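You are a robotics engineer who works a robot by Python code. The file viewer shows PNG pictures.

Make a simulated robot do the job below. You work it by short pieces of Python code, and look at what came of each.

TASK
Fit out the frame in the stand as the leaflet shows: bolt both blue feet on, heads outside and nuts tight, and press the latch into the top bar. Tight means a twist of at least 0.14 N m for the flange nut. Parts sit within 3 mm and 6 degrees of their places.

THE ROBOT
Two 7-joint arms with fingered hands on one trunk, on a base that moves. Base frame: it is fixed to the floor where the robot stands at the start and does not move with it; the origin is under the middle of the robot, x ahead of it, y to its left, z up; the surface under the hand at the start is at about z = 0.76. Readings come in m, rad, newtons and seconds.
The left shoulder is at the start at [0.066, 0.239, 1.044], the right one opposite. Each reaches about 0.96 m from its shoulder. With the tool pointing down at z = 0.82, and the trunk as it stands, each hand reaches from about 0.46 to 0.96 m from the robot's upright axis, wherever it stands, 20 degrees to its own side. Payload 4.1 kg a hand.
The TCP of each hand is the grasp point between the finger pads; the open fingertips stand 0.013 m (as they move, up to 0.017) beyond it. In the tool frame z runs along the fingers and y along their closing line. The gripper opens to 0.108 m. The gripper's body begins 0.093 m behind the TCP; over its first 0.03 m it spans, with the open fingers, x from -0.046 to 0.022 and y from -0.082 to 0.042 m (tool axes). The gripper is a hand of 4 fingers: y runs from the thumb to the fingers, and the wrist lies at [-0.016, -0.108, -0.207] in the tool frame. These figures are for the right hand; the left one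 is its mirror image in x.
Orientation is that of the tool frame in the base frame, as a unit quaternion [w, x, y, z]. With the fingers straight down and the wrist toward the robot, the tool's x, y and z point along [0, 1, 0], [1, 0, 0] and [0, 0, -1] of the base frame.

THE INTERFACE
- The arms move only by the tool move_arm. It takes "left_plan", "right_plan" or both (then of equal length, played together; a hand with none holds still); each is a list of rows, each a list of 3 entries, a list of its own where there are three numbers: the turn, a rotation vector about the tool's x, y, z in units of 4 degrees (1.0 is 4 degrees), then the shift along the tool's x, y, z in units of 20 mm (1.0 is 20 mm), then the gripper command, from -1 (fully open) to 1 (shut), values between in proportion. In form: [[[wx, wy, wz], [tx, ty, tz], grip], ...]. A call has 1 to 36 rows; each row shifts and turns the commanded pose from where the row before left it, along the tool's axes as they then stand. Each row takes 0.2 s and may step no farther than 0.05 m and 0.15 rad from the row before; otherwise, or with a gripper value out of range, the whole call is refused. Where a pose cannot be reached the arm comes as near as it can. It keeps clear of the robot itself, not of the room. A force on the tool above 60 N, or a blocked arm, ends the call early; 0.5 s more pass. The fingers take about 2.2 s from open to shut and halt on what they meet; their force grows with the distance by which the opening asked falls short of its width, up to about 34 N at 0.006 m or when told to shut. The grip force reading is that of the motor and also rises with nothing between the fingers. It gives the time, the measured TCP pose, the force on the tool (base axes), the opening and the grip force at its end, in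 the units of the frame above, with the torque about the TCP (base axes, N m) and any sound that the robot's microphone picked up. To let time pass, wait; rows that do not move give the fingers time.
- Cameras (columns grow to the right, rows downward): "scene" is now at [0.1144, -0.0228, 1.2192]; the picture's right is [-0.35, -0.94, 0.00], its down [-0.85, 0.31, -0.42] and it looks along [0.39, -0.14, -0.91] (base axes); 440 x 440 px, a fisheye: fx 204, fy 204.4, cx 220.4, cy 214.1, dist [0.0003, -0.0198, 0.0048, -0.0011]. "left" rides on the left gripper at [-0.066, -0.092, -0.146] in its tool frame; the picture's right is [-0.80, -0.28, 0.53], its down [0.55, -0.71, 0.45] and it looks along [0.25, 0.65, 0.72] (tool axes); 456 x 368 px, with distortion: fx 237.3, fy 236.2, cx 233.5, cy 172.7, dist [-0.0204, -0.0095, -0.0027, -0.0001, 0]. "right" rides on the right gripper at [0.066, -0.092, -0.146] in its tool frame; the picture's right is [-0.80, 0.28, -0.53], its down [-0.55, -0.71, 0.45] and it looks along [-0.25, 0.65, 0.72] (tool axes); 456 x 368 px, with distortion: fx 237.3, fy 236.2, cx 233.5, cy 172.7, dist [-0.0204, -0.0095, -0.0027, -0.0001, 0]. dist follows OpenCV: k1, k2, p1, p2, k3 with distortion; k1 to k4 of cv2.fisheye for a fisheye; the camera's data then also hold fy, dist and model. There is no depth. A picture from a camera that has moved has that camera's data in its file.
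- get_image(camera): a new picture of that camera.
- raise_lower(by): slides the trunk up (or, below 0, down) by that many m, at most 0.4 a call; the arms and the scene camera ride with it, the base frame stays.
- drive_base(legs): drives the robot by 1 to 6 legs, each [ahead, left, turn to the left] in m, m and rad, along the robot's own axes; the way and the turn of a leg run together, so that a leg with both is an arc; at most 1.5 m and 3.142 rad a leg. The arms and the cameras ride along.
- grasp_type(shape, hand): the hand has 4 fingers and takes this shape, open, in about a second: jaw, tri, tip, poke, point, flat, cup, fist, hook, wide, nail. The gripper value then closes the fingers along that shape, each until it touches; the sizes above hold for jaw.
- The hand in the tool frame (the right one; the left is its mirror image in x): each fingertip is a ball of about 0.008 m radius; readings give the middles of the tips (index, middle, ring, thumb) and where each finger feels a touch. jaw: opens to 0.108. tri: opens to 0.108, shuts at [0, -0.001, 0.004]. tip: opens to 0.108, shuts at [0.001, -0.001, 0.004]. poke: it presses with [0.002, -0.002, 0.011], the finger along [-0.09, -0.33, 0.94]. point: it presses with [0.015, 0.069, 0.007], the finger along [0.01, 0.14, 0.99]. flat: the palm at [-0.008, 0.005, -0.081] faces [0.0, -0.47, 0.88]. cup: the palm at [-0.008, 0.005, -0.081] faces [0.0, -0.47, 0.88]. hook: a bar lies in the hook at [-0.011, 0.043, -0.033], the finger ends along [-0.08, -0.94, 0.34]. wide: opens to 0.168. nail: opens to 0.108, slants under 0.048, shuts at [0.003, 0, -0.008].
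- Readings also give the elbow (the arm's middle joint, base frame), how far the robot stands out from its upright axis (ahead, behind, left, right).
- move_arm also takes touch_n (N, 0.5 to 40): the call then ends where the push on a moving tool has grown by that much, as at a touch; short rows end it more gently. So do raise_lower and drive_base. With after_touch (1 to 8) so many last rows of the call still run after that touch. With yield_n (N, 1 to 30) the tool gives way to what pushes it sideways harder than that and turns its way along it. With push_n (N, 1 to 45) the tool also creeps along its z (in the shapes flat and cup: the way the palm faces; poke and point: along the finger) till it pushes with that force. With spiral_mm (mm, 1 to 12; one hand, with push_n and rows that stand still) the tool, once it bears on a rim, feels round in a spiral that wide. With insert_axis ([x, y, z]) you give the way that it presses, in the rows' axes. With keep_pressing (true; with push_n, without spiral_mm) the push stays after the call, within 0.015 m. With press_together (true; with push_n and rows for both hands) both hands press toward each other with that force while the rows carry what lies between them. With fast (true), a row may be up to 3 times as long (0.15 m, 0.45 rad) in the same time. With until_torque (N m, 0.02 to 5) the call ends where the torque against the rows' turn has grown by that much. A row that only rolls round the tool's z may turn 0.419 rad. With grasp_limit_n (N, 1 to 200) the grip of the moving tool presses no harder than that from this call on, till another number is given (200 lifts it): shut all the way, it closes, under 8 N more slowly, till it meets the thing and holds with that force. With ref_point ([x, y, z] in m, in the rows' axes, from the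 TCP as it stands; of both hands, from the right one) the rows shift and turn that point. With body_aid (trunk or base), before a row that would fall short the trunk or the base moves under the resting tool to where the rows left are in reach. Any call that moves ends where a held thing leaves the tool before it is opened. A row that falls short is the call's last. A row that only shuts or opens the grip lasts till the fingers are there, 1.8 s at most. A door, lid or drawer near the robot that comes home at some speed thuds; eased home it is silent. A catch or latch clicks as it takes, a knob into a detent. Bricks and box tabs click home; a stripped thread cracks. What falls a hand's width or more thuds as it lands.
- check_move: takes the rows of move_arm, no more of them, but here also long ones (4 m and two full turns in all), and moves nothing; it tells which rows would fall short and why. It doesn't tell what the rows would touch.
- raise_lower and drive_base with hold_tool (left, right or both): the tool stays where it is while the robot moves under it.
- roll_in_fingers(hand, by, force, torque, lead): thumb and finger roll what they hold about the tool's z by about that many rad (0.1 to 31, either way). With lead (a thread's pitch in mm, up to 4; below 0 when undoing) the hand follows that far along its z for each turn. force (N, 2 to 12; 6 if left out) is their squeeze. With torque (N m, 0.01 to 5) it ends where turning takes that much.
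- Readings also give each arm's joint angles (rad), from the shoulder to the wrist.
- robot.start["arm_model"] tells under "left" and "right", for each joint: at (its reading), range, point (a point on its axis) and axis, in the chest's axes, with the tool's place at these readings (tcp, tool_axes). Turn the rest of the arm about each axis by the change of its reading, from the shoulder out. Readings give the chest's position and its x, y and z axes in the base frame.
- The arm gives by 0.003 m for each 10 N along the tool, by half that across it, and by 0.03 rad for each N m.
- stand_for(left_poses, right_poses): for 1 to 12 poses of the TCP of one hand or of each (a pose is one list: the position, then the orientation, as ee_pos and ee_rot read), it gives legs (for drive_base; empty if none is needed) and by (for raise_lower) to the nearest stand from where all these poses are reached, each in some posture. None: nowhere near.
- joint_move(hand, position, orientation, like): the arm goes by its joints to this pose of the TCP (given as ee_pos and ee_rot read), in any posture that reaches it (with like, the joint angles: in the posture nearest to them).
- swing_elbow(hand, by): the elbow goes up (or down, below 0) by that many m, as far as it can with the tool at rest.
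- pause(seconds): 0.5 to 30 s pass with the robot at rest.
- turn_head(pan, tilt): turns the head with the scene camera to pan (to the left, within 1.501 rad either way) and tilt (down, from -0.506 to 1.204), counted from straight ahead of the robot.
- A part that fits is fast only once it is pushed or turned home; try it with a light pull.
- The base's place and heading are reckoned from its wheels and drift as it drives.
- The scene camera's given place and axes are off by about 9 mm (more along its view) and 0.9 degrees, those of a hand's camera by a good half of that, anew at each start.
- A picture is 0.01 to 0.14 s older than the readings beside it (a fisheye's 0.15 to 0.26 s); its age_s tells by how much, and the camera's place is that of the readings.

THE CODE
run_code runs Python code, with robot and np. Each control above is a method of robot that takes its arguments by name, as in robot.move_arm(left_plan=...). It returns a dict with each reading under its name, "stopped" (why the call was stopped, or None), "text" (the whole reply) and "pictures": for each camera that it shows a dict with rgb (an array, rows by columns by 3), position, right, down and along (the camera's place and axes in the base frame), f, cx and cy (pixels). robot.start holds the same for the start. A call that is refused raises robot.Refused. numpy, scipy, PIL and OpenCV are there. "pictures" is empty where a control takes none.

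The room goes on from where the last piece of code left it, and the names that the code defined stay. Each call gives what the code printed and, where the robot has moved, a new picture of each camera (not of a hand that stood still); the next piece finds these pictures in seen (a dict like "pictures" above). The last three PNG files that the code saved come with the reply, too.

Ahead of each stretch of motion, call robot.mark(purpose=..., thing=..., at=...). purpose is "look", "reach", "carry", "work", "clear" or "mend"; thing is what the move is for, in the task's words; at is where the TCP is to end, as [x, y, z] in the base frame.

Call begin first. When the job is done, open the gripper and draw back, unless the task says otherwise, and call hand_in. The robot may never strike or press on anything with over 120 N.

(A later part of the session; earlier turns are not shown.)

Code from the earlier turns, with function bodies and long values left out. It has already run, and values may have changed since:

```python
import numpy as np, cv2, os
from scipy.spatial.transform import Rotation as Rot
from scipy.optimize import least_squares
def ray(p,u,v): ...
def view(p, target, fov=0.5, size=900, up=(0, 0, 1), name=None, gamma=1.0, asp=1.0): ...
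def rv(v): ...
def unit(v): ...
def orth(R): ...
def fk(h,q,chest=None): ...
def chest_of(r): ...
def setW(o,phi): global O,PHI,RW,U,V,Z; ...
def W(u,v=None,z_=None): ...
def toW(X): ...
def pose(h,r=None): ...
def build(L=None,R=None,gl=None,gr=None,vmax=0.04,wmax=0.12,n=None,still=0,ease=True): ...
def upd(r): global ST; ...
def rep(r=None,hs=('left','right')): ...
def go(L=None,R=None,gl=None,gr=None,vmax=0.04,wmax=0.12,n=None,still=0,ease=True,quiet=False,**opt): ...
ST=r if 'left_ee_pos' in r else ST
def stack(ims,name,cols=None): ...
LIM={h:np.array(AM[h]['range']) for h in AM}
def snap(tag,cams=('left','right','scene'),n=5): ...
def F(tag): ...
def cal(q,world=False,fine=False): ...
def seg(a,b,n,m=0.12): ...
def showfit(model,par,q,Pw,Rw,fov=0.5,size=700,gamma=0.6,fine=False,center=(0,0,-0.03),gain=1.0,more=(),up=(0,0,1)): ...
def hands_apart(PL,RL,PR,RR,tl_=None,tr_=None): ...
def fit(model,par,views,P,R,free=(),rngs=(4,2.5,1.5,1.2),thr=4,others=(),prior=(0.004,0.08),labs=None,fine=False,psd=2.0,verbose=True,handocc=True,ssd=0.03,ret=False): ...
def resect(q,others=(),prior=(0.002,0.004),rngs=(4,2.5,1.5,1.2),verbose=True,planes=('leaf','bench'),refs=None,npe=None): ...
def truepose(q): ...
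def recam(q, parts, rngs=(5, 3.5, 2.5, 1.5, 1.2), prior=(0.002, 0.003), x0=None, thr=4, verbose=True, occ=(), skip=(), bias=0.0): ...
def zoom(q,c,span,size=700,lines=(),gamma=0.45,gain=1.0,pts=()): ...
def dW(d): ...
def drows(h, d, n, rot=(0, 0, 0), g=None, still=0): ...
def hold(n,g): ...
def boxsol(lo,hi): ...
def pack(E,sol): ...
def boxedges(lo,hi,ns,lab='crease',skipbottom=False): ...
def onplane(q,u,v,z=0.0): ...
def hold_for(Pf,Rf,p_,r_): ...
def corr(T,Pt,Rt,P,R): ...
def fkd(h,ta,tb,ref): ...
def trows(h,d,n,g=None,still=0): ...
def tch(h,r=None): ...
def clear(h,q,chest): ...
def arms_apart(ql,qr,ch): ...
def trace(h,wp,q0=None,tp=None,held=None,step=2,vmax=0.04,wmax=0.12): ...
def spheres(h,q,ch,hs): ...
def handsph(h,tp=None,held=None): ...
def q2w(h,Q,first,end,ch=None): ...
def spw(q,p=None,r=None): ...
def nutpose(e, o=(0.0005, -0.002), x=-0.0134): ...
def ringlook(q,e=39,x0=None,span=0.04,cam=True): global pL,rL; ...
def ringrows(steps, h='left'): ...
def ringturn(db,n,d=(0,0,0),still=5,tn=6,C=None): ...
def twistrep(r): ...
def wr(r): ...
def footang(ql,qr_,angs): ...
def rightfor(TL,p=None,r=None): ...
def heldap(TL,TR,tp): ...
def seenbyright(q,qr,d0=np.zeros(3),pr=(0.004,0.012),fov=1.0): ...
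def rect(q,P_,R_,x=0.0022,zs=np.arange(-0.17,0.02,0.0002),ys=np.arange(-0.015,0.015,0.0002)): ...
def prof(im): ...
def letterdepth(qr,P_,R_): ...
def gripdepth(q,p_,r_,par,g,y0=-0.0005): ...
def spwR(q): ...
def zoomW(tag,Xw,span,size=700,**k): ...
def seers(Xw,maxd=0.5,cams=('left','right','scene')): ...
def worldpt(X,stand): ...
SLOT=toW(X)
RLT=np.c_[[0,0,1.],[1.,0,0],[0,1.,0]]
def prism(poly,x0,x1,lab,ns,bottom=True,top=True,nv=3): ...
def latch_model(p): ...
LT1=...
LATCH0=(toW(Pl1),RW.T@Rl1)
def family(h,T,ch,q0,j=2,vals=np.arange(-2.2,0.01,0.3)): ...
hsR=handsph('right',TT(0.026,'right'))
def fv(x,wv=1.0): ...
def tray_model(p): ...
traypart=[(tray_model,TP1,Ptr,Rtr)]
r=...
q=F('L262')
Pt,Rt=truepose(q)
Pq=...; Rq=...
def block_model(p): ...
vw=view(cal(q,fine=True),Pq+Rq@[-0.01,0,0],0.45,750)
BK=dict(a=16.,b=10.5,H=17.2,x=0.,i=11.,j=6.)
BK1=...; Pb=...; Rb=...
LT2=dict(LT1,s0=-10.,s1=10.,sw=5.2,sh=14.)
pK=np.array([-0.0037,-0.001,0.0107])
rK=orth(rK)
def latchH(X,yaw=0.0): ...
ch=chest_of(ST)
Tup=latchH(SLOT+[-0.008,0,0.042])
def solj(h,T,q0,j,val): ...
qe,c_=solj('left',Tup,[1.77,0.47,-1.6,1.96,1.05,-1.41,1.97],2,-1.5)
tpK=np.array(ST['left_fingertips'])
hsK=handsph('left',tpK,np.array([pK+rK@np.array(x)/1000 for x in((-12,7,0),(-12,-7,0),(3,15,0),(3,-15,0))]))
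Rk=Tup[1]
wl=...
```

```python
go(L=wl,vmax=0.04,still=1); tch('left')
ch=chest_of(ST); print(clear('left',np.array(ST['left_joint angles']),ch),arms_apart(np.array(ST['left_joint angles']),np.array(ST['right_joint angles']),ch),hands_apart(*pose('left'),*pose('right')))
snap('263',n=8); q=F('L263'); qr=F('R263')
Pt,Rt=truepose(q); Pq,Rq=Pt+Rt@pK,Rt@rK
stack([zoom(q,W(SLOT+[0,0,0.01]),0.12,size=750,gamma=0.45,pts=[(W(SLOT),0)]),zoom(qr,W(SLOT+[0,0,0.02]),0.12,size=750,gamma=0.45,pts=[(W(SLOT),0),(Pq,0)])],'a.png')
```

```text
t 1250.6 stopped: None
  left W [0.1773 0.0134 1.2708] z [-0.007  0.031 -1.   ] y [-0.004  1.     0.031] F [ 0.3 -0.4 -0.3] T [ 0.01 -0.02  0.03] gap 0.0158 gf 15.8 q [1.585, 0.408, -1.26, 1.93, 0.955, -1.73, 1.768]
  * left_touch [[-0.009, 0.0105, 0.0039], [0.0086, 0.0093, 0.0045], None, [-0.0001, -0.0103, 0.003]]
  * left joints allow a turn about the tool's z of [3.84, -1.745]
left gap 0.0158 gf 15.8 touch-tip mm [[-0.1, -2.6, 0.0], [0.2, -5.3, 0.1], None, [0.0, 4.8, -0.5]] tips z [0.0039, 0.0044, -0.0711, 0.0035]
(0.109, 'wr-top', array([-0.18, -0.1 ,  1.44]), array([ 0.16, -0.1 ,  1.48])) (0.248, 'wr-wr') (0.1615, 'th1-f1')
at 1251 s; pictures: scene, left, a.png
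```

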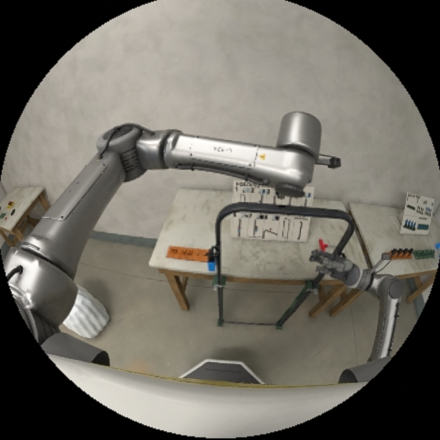

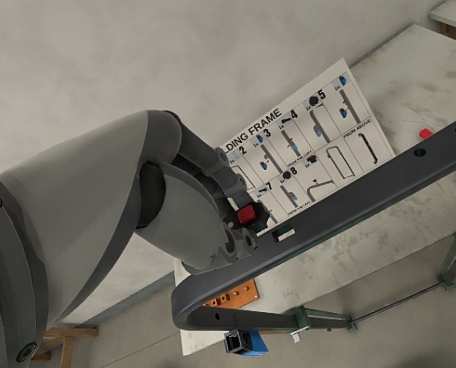

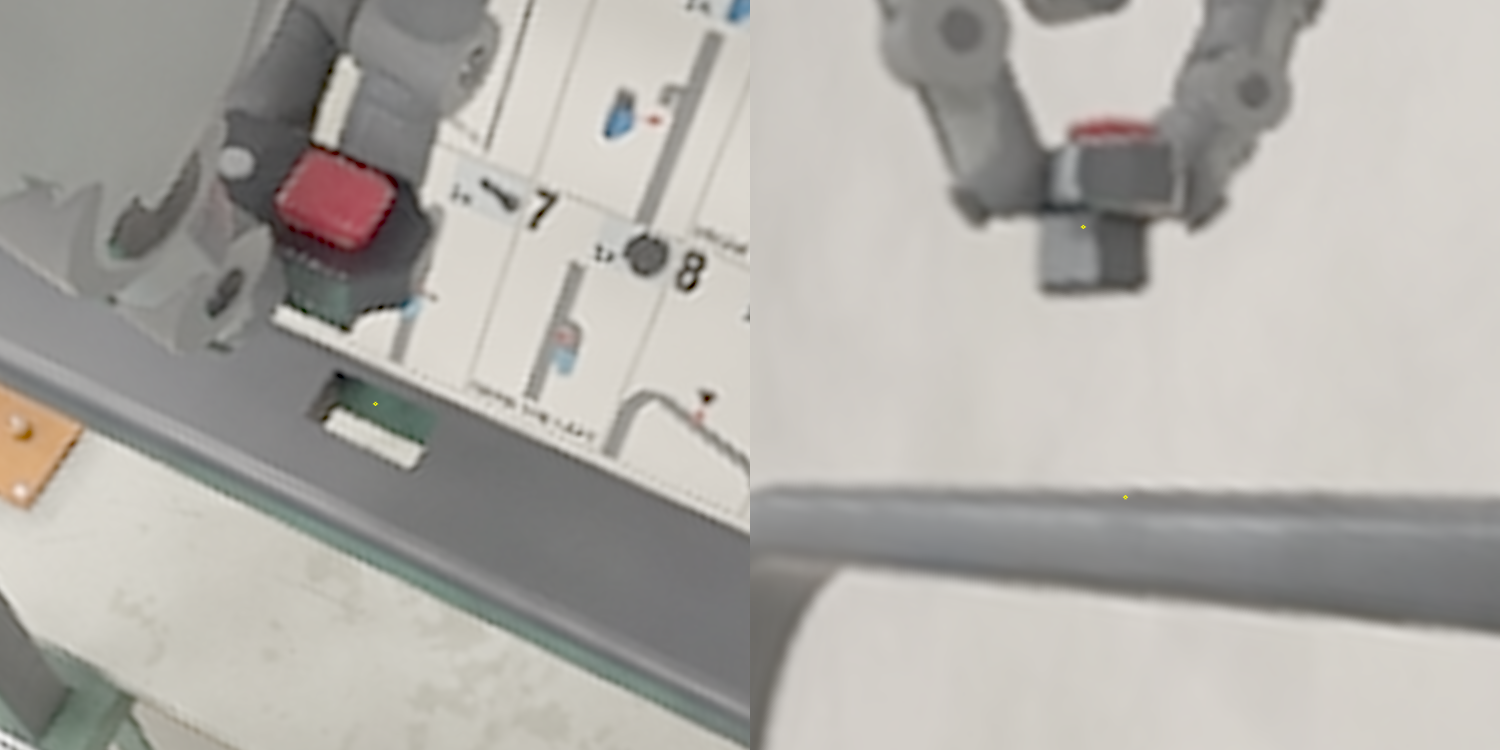

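```python
import inspect; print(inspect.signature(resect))
for t in('L263','R263'):
    try: print(resect(t))
    except Exception as e:
        try: print(resect(F(t)))
        except Exception as e2: print('err',e,e2)
    Pt,Rt=truepose(F(t)); P,R=pose(F(t)['cam'],F(t)['st']); print(t,(RW.T@(Pt-P)*1000).round(1),(RW.T@Rot.from_matrix(Rt@R.T).as_rotvec()*1000).round(1))
Pt,Rt=truepose(q); Pq,Rq=Pt+Rt@pK,Rt@rK
stack([zoom(q,W(SLOT),0.055,size=750,gamma=0.4,gain=1.15,pts=[(W(SLOT),0)]),showfit(latch_model,LT2,qr,Pq,Rq,0.27,750,center=(-0.018,0,0),fine=True,gamma=0.5)],'a.png')
```

```text
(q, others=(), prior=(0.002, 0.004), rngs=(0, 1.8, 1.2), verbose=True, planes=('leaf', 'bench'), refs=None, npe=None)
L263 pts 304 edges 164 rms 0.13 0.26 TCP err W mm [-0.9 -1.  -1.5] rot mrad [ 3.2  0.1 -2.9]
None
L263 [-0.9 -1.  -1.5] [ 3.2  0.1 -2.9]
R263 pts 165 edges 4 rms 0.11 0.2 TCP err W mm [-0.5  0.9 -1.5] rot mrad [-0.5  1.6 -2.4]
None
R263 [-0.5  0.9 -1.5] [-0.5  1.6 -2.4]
at 1251 s; pictures: a.png
```

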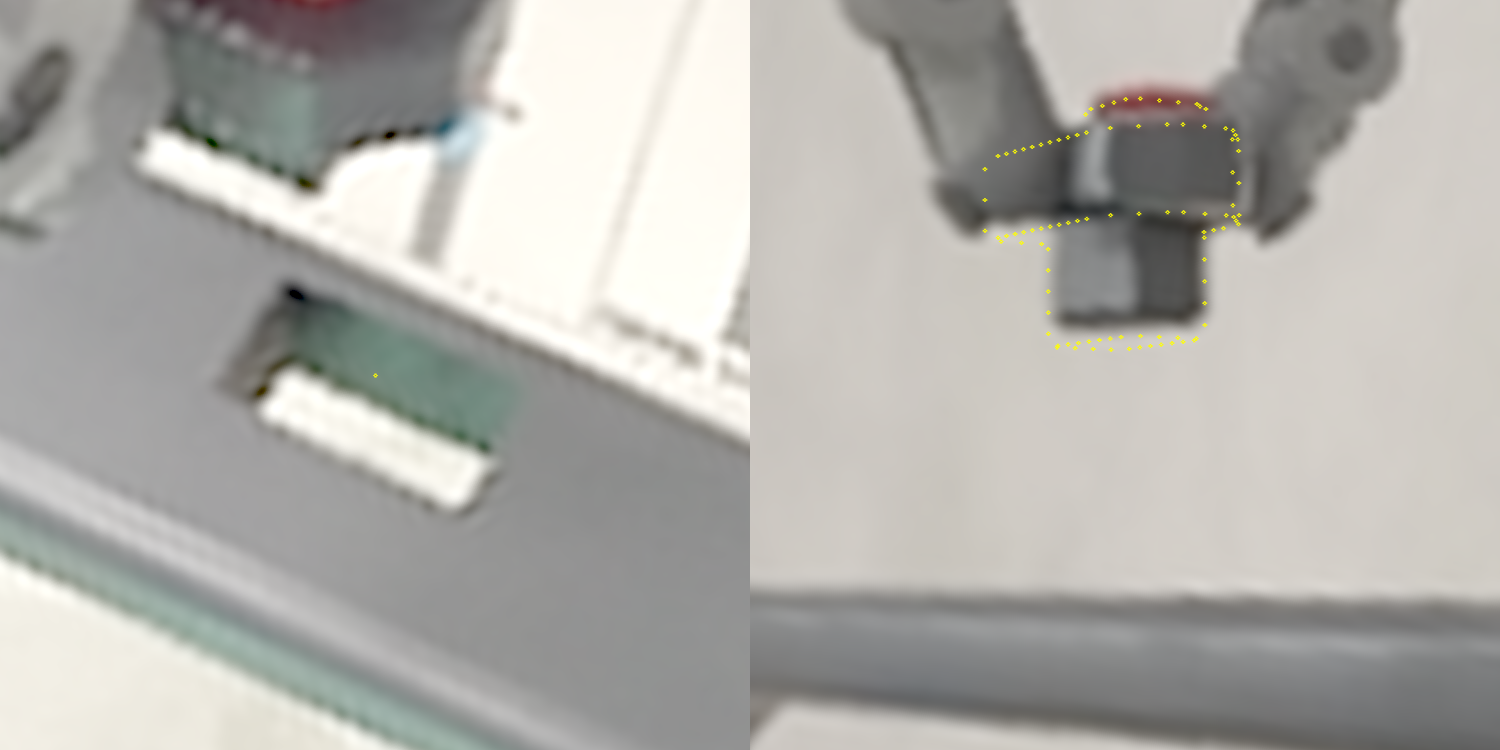

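```python
Pq2,Rq2,LT3,_=fit(latch_model,dict(LT2,sh=12.),[(q,None),(qr,None)],Pq,Rq,free=('sh','sw','s0','s1'),fine=True,rngs=(2.5,1.8,1.2),prior=(0.0006,0.02),ssd=0.003,psd=0.7,handocc=True,labs=['stem','side','btn','crease'])
print('latch W',toW(Pq2),(RW.T@Rq2).round(3),'in hand',(Rt.T@(Pq2-Pt)*1000).round(1),(Rt.T@Rq2).round(3))
def bar_model(p):
    # origin: middle of the slot's mouth; x along the bar, y to the back, z up
    a,b=p['a'],p['b']; c=[(-a,-b),(a,-b),(a,b),(-a,b)]; E=[]
    for k in range(4): E.append((*seg([*c[k],0.05],[*c[(k+1)%4],0.05],10 if k%2==0 else 6),'crease'))
    E.append((*seg([-a,b,-p['t']],[a,b,-p['t']],8),'hole'))
    r_=p['r']; pr=[]
    for cy,cz,a0 in((p['yb']-r_,-r_,0),(p['yf']+r_,-r_,90),(p['yf']+r_,-p['t']+r_,180),(p['yb']-r_,-p['t']+r_,270)):
        pr+=[(cy+r_*np.cos(np.radians(a0+x)),cz+r_*np.sin(np.radians(a0+x))) for x in(0,22.5,45,67.5,90)]
    for y,z_ in pr: E.append((*seg([-110,y,z_],[130,y,z_],24,0.01),'bar'))
    return pack(E,[(pr,-130,200,None)])
vwL=view(cal(q,fine=True),W(SLOT),0.055/np.linalg.norm(W(SLOT)-q['position']),750)
vwR=view(cal(qr,fine=True),Pq+Rq@[-0.018,0,0],0.27,750)
for px in((100,592),(375,594),(650,598)):
    d=ray(vwR,*px); c=toW(vwR['position']); dw=RW.T@d; print('top edge at v=0.02:',(c+dw*(0.02-c[1])/dw[1]).round(4))
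for zt in(1.2125,1.2135):
    C=np.array([onplane(vwL,*px,zt) for px in((290,288),(527,385),(465,520),(215,385))]); print(zt,C.mean(0),((C-C.mean(0))*1000).round(1)[:,:2].tolist())
print([onplane(vwL,*px,1.213).round(4) for px in((200,205),(700,425))])
stack([showfit(latch_model,LT3,q_,Pq2,Rq2,f_,750,center=(-0.005,0,0),fine=True,gamma=0.5) for q_,f_ in((q,0.33),(qr,0.16))],'a.png')
```

```text
n [30, 56] rms px 0.27 moved mm [ 0.8 -0.6  0.9] deg [-0.1  2.4  2. ] sd [0.1  0.12 0.16] [0.67 0.51 0.47] scale [-0.     0.002] {'sh': (13.19, 0.19), 'sw': (5.25, 0.16), 's0': (-9.35, 0.49), 's1': (10.02, 0.27)}
latch W [0.1809 0.0111 1.2594] [[ 0.033  0.999  0.004]
 [-0.047 -0.003  0.999]
 [ 0.998 -0.033  0.047]] in hand [-4.5 -1.5  9.8] [[-0.025 -1.    -0.005]
 [-0.013 -0.005  1.   ]
 [-1.     0.025 -0.013]]
top edge at v=0.02: [0.0858 0.02   1.2129]
top edge at v=0.02: [0.1666 0.02   1.2135]
top edge at v=0.02: [0.2248 0.02   1.2137]
1.2125 [0.1915 0.0111 1.2125] [[-9.9, 5.3], [10.1, 5.9], [10.9, -6.4], [-11.0, -4.8]]
1.2135 [0.1917 0.0106 1.2135] [[-9.9, 5.3], [10.0, 5.9], [10.8, -6.4], [-11.0, -4.8]]
[array([0.172 , 0.0195, 1.213 ]), array([0.2147, 0.0195, 1.213 ])]
at 1251 s; pictures: a.png
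```

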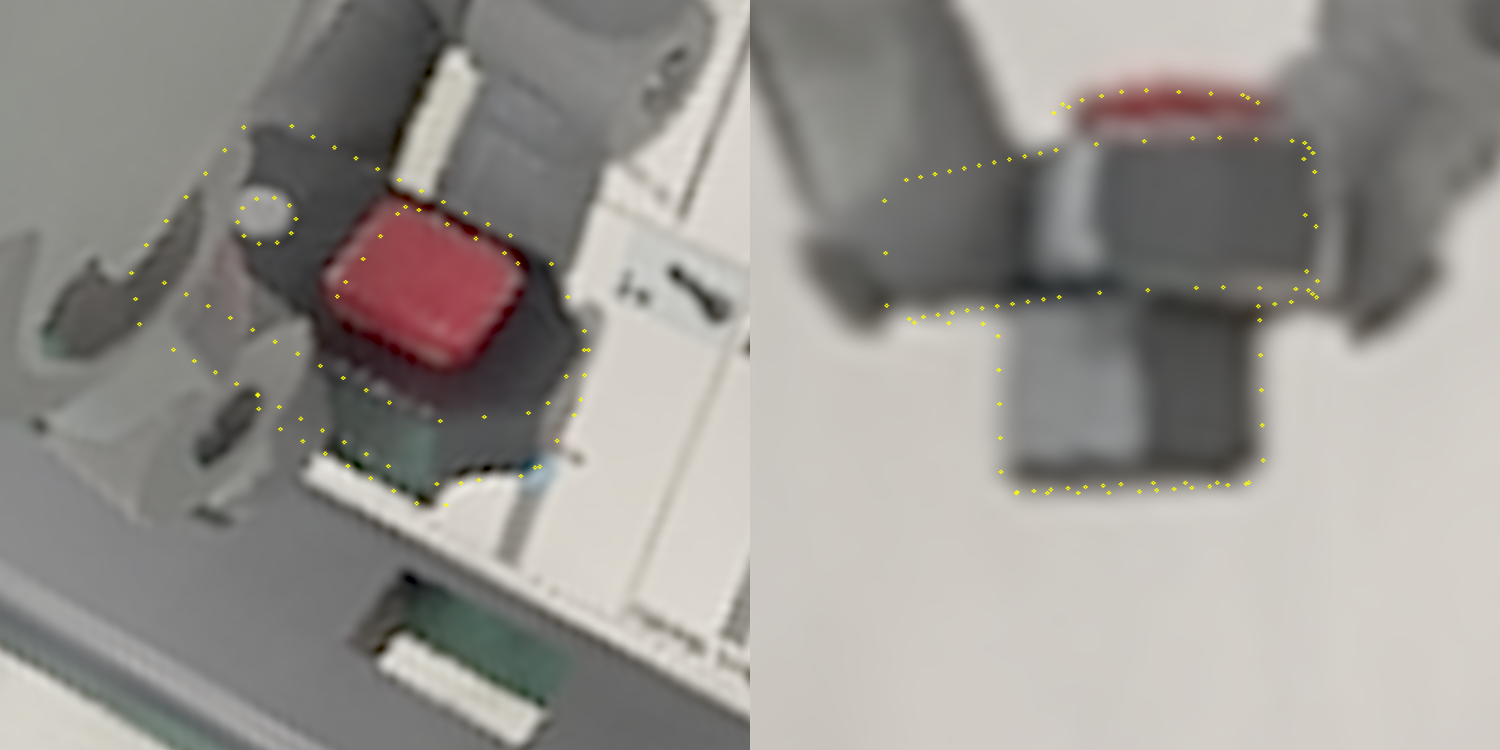

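```python
LT3=dict(LT1,s0=-9.8,s1=9.8,sw=5.1,sh=12.7); SLOT=np.array([0.1917,0.0107,1.2133])
BP_=dict(a=10.4,b=5.6,t=13.5,r=4.,yb=9.,yf=-26.)
Pbar,Rbar,BP1,_=fit(bar_model,BP_,[(q,None),(qr,None),(F('R258'),None)],W(SLOT),RW,free=('a','b','t','r','yb','yf'),fine=True,rngs=(5,3,2,1.5,1.2),prior=(0.001,0.008),ssd=0.001,psd=2,thr=3,others=[(latch_model(LT3)[3],Pq,Rq)])
print(toW(Pbar),(RW.T@Rbar).round(3))
stack([showfit(bar_model,BP1,q_,Pbar,Rbar,f_,750,center=(0,0,0),fine=True,gamma=0.5) for q_,f_ in((q,0.4),(qr,0.4))],'a.png')
```

```text
n [225, 392, 318] rms px 0.25 moved mm [-0.3  1.9  0.3] deg [-0.8 -0.1 -0.5] sd [0.12 0.07 0.03] [0.09 0.02 0.02] scale [-0.  0. -0.] {'a': (10.47, 0.12), 'b': (7.6, 0.07), 't': (15.3, 0.06), 'r': (0.0, 0.04), 'yb': (7.64, 0.09), 'yf': (-21.07, 0.09)}
[0.1914 0.0126 1.2136] [[ 1.     0.008 -0.002]
 [-0.008  1.     0.014]
 [ 0.002 -0.014  1.   ]]
at 1251 s; pictures: a.png
```

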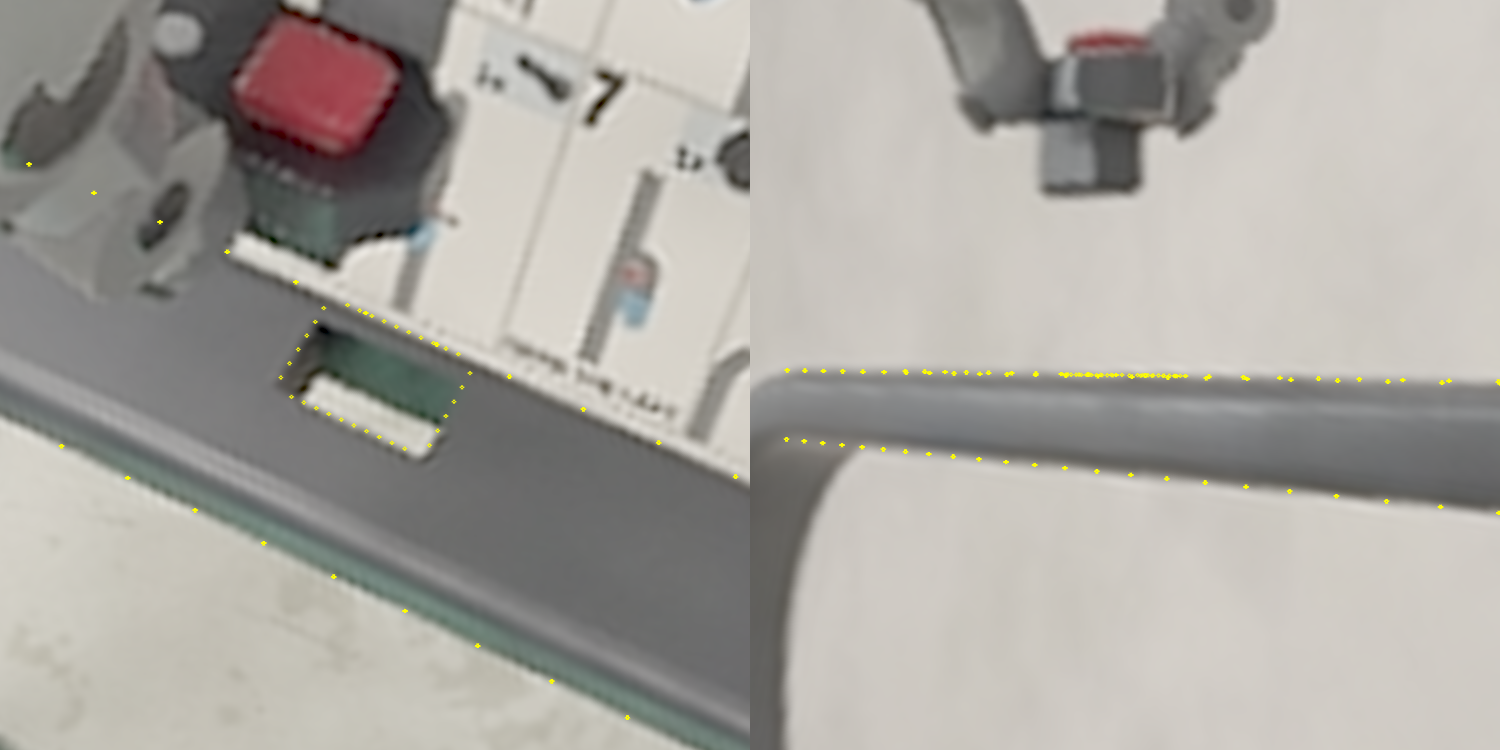

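```python
SLOT=np.array([0.1915,0.0106,1.2134]); BP1=dict(a=10.45,b=5.6,t=15.3,r=0.5,yb=9.6,yf=-19.2); barpart=[(bar_model,BP1,W(SLOT),RW@rv([0,0,-0.008]))]
pK=np.array([-0.004,-0.0012,0.0104])
Pt,Rt=truepose(q); P,R=pose('left'); T=corr(latchH(SLOT+[0,0,0.0127+0.0027],-0.008),Pt,Rt,P,R)
go(L=[(T[0]+[0,0,0.012],T[1]),T],n=5,still=1,touch_n=3)
def latchlook(tag,prev,span=0.05):
    global q,qr,Pt,Rt,Pq,Rq
    snap(tag,cams=('left','right'),n=8); q=F('L'+tag); qr=F('R'+tag); resect(q)
    Pt,Rt=truepose(q); Pq,Rq=Pt+Rt@pK,Rt@rK; qr['e']=F('R263')['e'].copy()
    P2,R2,_,_=fit(latch_model,LT3,[(q,None),(qr,None)],Pq,Rq,fine=True,rngs=(2.5,1.8,1.2),prior=(0.001,0.015),ssd=0.003,others=[(bar_model(BP1)[3],*barpart[0][2:])])
    for nm,(a,b) in(('by hand',(Pq,Rq)),('fitted',(P2,R2))): print(nm,'stem end rel slot mm',((toW(a+b@[-0.0127,0,0])-SLOT)*1000).round(1),'head gap',round((toW(a)[2]-SLOT[2])*1000,1),'up',(RW.T@b[:,0]).round(3),'yaw',round((RW.T@b[:,1])[1],3))
    c=W(SLOT+[0,0,0.004]); mouth=[np.array([W(SLOT+np.array([x*0.01045,y*0.0056,0])) for x,y in((-1,-1),(1,-1),(1,1),(-1,1),(-1,-1))])]
    stem=[np.array([Pq+Rq@[-0.0127,x*0.0098,y*0.0051] for x,y in((-1,-1),(1,-1),(1,1),(-1,1),(-1,-1))])]
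    stack([zoom(q,c,span,size=740,gamma=0.4,gain=1.15,lines=mouth,pts=[(x,0) for x in stem[0]]),zoom(qr,c+[0,0,0.006],0.06,size=740,gamma=0.5,lines=mouth,pts=[(x,0) for x in stem[0]]),zoom(q,c,span,size=740,gamma=0.4,gain=1.15),zoom(qr,c+[0,0,0.006],0.06,size=740,gamma=0.5)],'a.png',2); return P2,R2
latchlook('264','263');
```

```text
t 1252.7 stopped: None
  left W [0.1897 0.0107 1.239 ] z [-0.008  0.027 -1.   ] y [0.002 1.    0.027] F [0.6 0.4 0.3] T [-0.01  0.02 -0.02] gap 0.0158 gf 15.9 q [1.552, 0.37, -1.3, 1.909, 0.906, -1.71, 1.784]
  * left_touch [[-0.0084, 0.0092, 0.004], [0.0091, 0.0096, 0.0043], None, [0.0003, -0.0101, 0.0028]]
  * left joints allow a turn about the tool's z of [3.491, -1.571]
L264 pts 310 edges 169 rms 0.12 0.27 TCP err W mm [-1.6  0.5  1.5] rot mrad [ 0.1  1.6 -0.8]
n [28, 52] rms px 0.26 moved mm [ 0.1 -0.2 -1. ] deg [-0.6 -1.2  0.8] sd [0.11 0.12 0.09] [0.59 0.48 0.36] scale [0.    0.001] {}
by hand stem end rel slot mm [ 0.4 -0.4  3.9] head gap 16.6 up [-0.001  0.003  1.   ] yaw -0.006
fitted stem end rel slot mm [ 0.4 -0.8  2.9] head gap 15.6 up [0.013 0.025 1.   ] yaw -0.017
at 1253 s; pictures: scene, left, a.png
```

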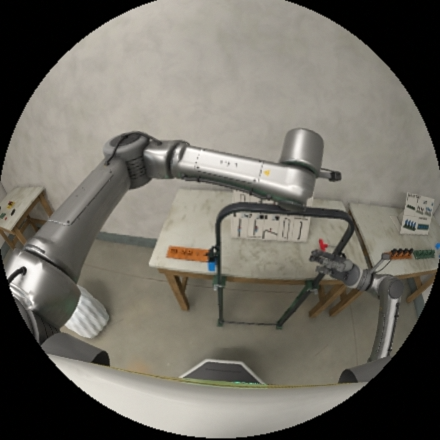

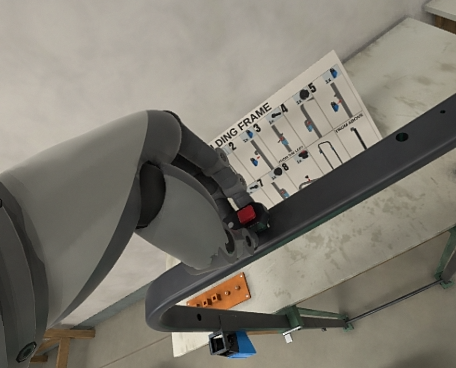

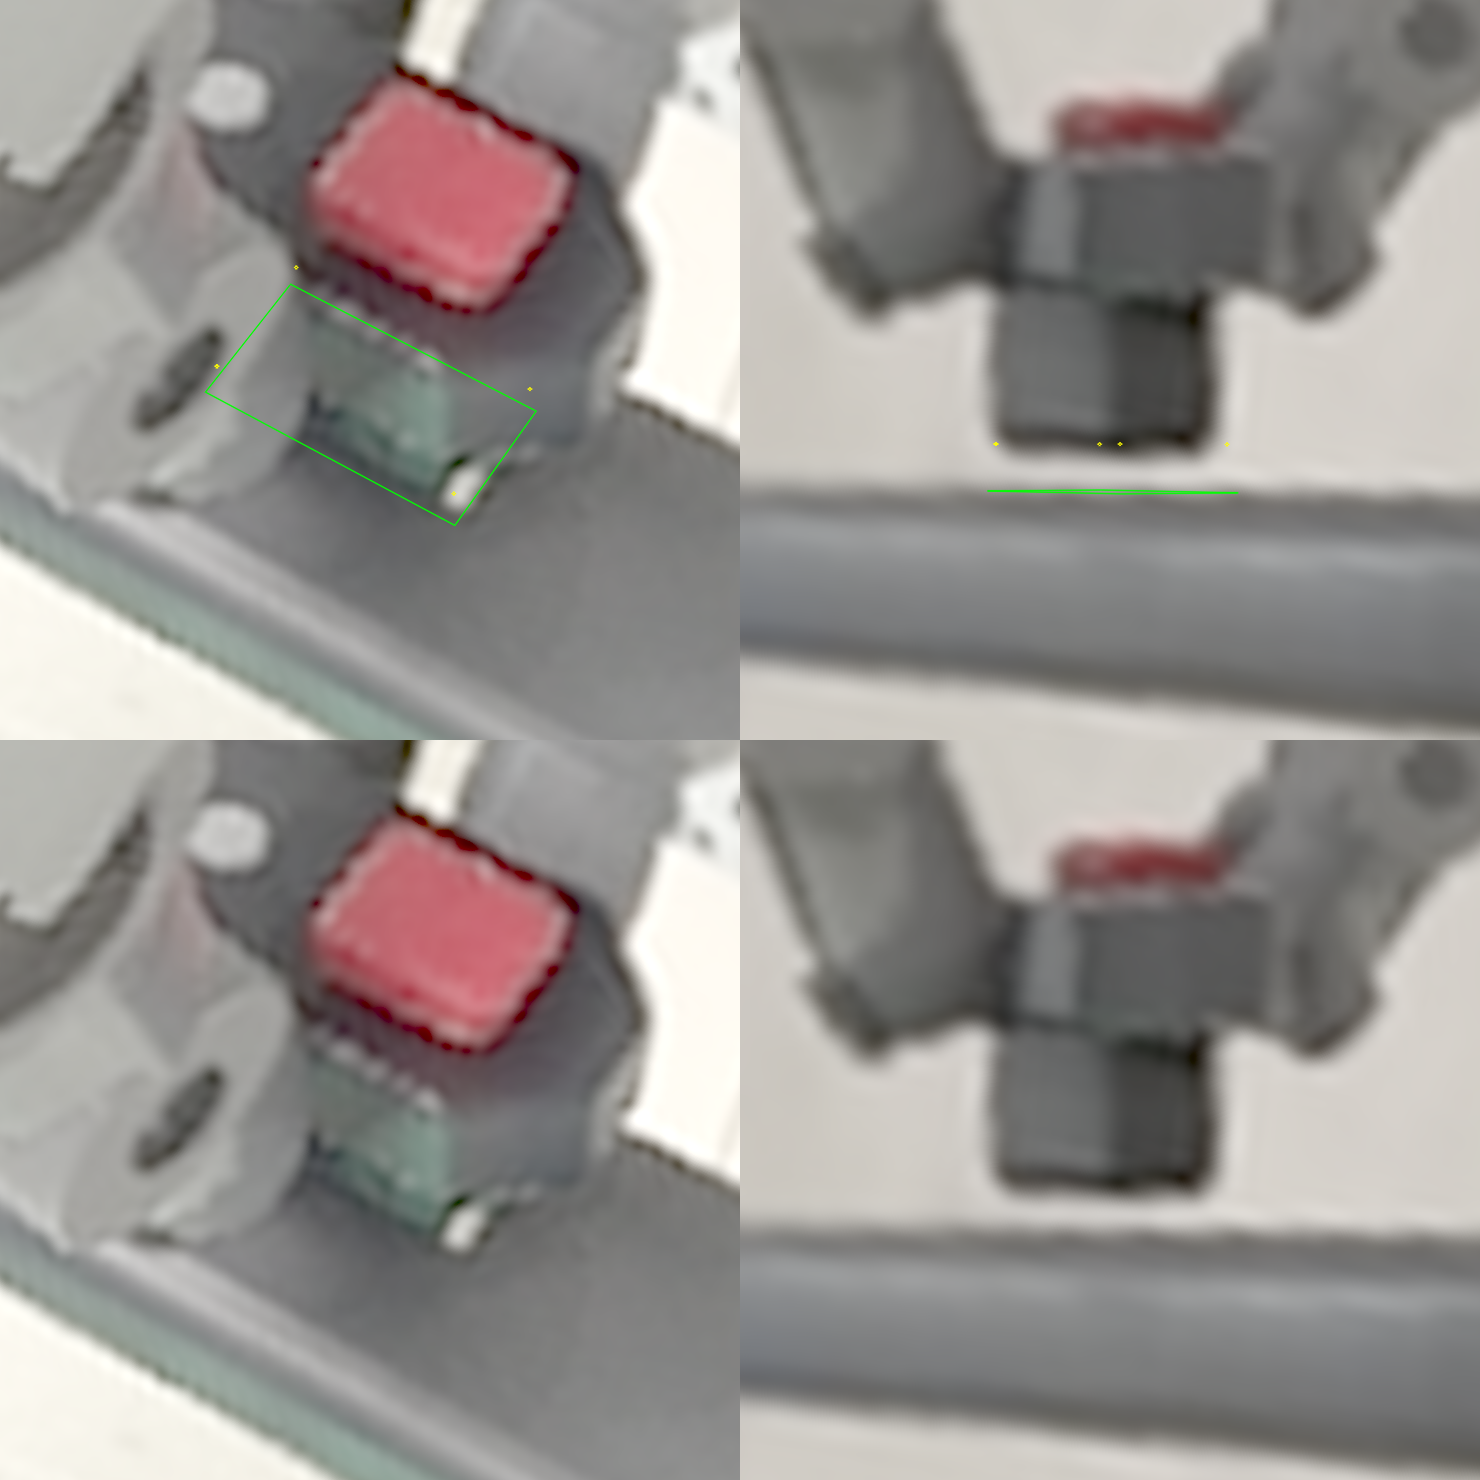

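```python
robot.mark(purpose='work',thing='latch',at=latchH(SLOT)[0].tolist())
rows=drows('left',[0.0001,0.0007,-0.0015],1)+drows('left',[0,0,-0.0055],4,still=3)
r=upd(robot.move_arm(left_plan=rows,touch_n=3)); rep(r,['left']); tch('left')
latchlook('265','264'); print(fkd('left','L264','L265',pK))
```

```text
t 1254.1 stopped: stopped in row 4 (left hand): the force on the tool changed by as much as was asked; the commanded pose now lies on the row's line, as far along as the tool got
  left W [0.19   0.013  1.2378] z [-0.007  0.029 -1.   ] y [0.002 1.    0.029] F [0.1 0.3 1.4] T [-0.03  0.01  0.01] gap 0.0157 gf 16.0 q [1.546, 0.367, -1.304, 1.906, 0.901, -1.707, 1.782]
  * left_touch [[-0.009, 0.0096, 0.004], [0.0087, 0.0104, 0.004], None, [-0.0004, -0.011, 0.0037]]
  * left joints allow a turn about the tool's z of [3.665, -1.571]
  * stopped in row 4 (left hand) the force on the tool changed by as much as was asked; the commanded pose now lies on the row's line, as far along as the tool got
left gap 0.0157 gf 16.0 touch-tip mm [[-0.1, -3.5, 0.1], [0.3, -4.2, -0.4], None, [-0.3, 4.1, 0.2]] tips z [0.0039, 0.0044, -0.0711, 0.0035]
L265 pts 309 edges 174 rms 0.13 0.27 TCP err W mm [-1.8 -0.9  0.5] rot mrad [-2.7  0.8 -0.9]
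n [25, 50] rms px 0.26 moved mm [ 0.  -0.2 -1. ] deg [-0.3 -1.8  0.5] sd [0.11 0.13 0.09] [0.65 0.5  0.37] scale [0.    0.001] {}
by hand stem end rel slot mm [0.6 0.5 1.7] head gap 14.4 up [-0.002  0.004  1.   ] yaw -0.006
fitted stem end rel slot mm [ 0.5 -0.1  0.7] head gap 13.4 up [0.007 0.035 0.999] yaw -0.011
(array([ 0.15, -0.02, -4.12]), array([ 0.32,  2.3 , -1.2 ]))
at 1254 s; pictures: scene, a.png
```

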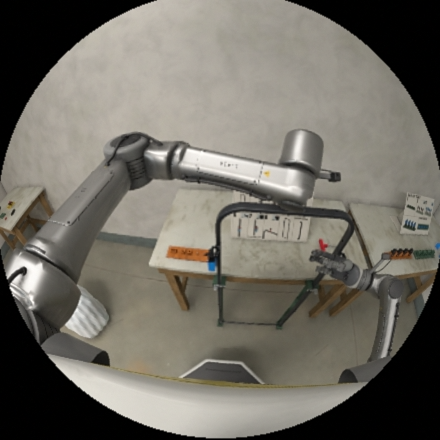

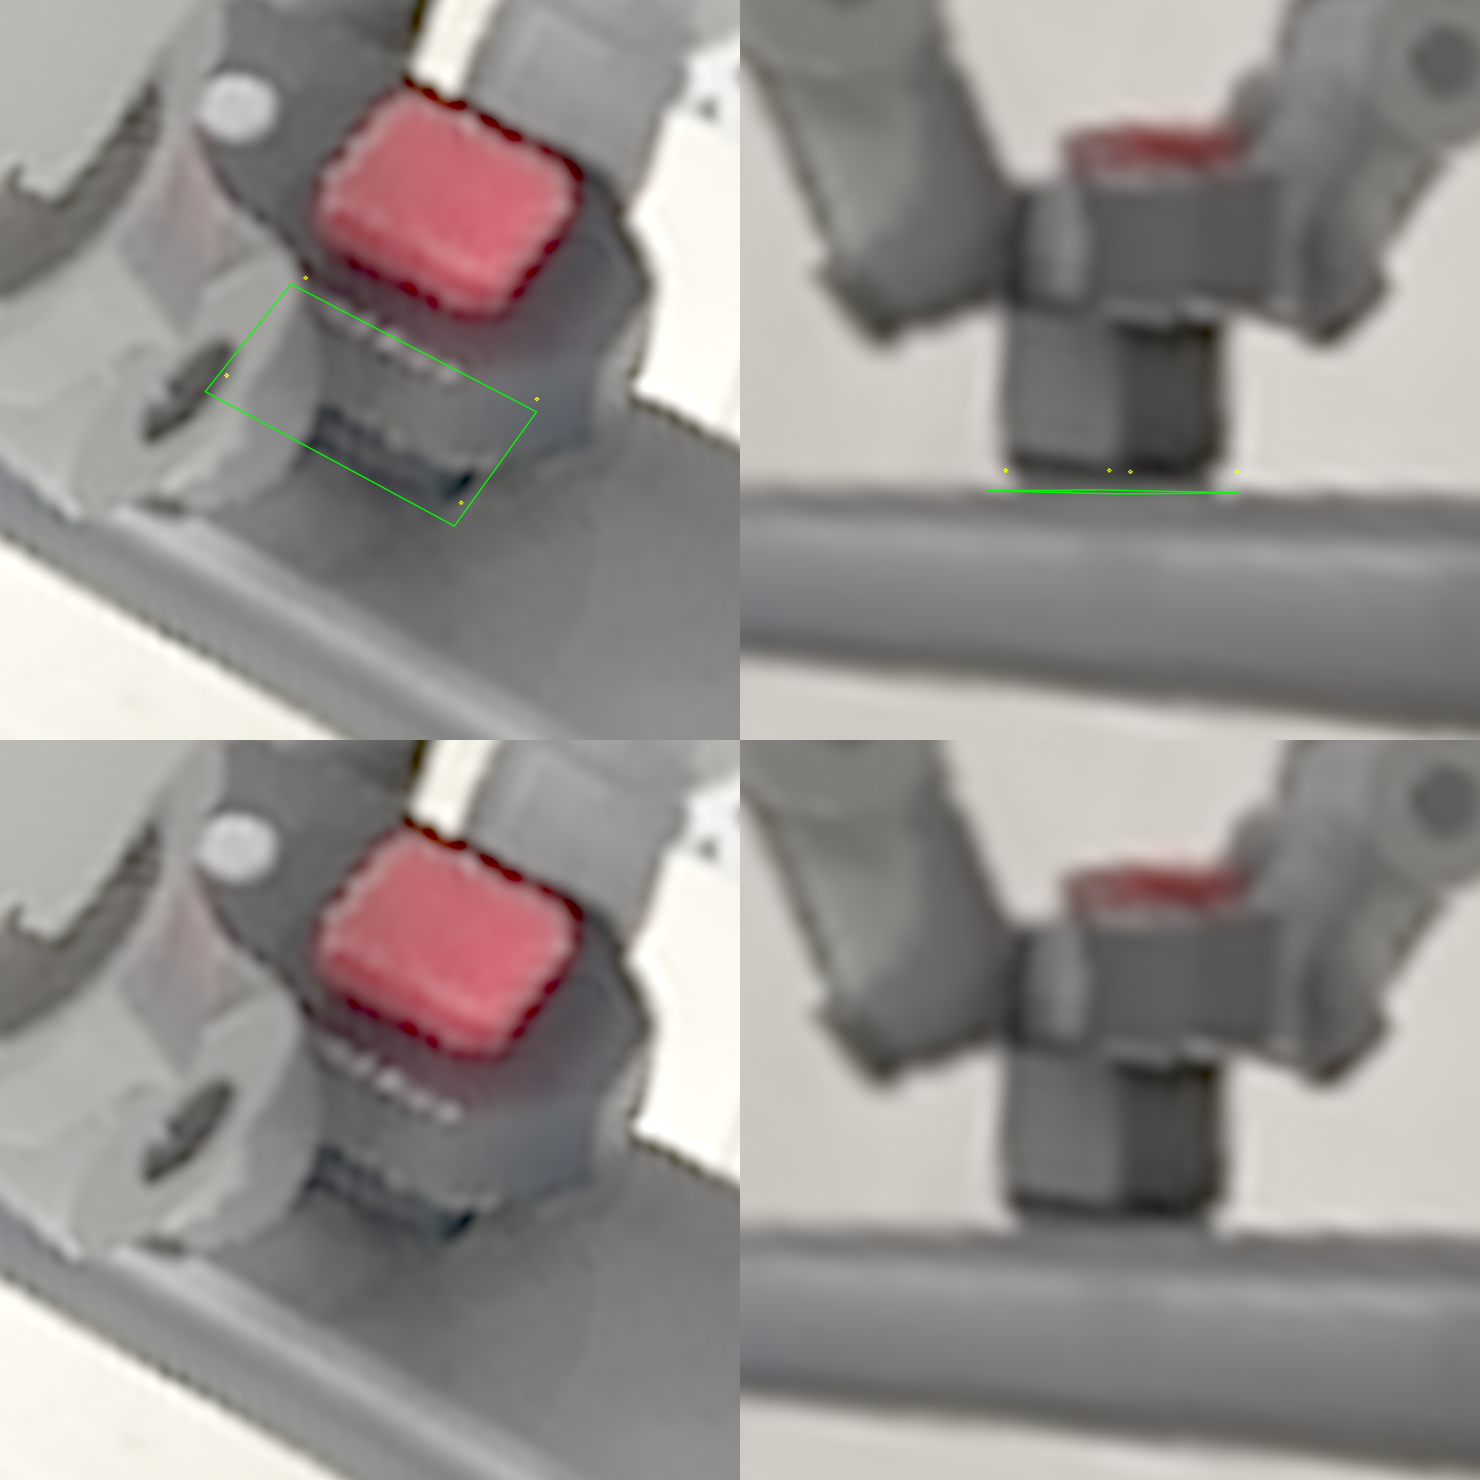

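```python
r=upd(robot.move_arm(left_plan=hold(4,1.0),push_n=10,spiral_mm=2,grasp_limit_n=22)); rep(r,['left']); tch('left'); print(r['text'][:600])
latchlook('266','265'); print(fkd('left','L265','L266',pK))
```

```text
t 1264.9 stopped: stopped in row 4 (left hand): it sank and bears again, or is held from two sides; the commanded pose is now the measured one
  left W [0.1877 0.0155 1.2249] z [ 0.018 -0.094 -0.995] y [-0.008  0.996 -0.094] F [-0.2  0.5  0.9] T [ 0.05 -0.01  0.03] gap 0.0143 gf 22.2 q [1.51, 0.365, -1.251, 1.843, 0.988, -1.676, 1.726]
  * left_mean force [-0.03, 0.61, 5.68]
  * left_touch [[-0.01, 0.0085, 0.0038], [0.0104, 0.0085, 0.0046], None, [0.0005, -0.0117, 0.0029]]
  * right_mean force [0.11, 0.08, -0.03]
  * left joints allow a turn about the tool's z of [2.967, -1.92]
  * the left tool went since the first touch [-0.0018, 0.0031, -0.0124]
  * stopped in row 4 (left hand) it sank and bears again, or is held from two sides; the commanded pose is now the measured one
left gap 0.0143 gf 22.2 touch-tip mm [[0.1, -5.9, 0.0], [0.9, -5.2, 2.5], None, [0.6, 3.4, -0.6]] tips z [0.0038, 0.0021, -0.0711, 0.0035]
t: 1264.9
left_ee_pos: [0.5587, 0.8662, 1.2249]
left_ee_rot: [0.013, -0.095, 0.994, -0.046]
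left_force: [-0.3, 0.5, 0.9]
left_mean force: [-0.03, 0.61, 5.68]
left_torque: [0.05, 0.0, 0.03]
left_finger_gap: 0.0143
left_grip_force: 22.2
left_shape: tri
left_fingertips: [[-0.0101, 0.0144, 0.0038], [0.0095, 0.0137, 0.0021], [0.0265, -0.0041, -0.0711], [-0.0001, -0.0151, 0.0035]]
left_touch: [[-0.01, 0.0085, 0.0038], [0.0104, 0.0085, 0.0046], -, [0.0005, -0.0117, 0.0029]]
left_joint angles: [1.51, 0.365, -1.251, 1.843, 0.988, -1.676, 1.726]
left_elbow: [0.2271, 0.6842, 1.4012]
right_ee_pos: [0.6882
L266 pts 279 edges 153 rms 0.12 0.31 TCP err W mm [-1.4 -0.1 -0.3] rot mrad [-0.7  0.9 -3.7]
n [28, 22] rms px 0.23 moved mm [ 0.7 -1.2  1.2] deg [-0.3  0.3  0.5] sd [0.12 0.14 0.18] [0.62 0.67 0.61] scale [-0.001 -0.   ] {}
by hand stem end rel slot mm [ -0.7   1.1 -11.5] head gap 1.1 up [-0.027  0.124  0.992] yaw 0.004
fitted stem end rel slot mm [ -0.1  -0.1 -10.4] head gap 2.2 up [-0.018  0.119  0.993] yaw -0.003
(array([ -1.02,   2.41, -11.46]), array([ -2.  ,   1.33, -12.61]))
at 1265 s; pictures: scene, left, a.png
```

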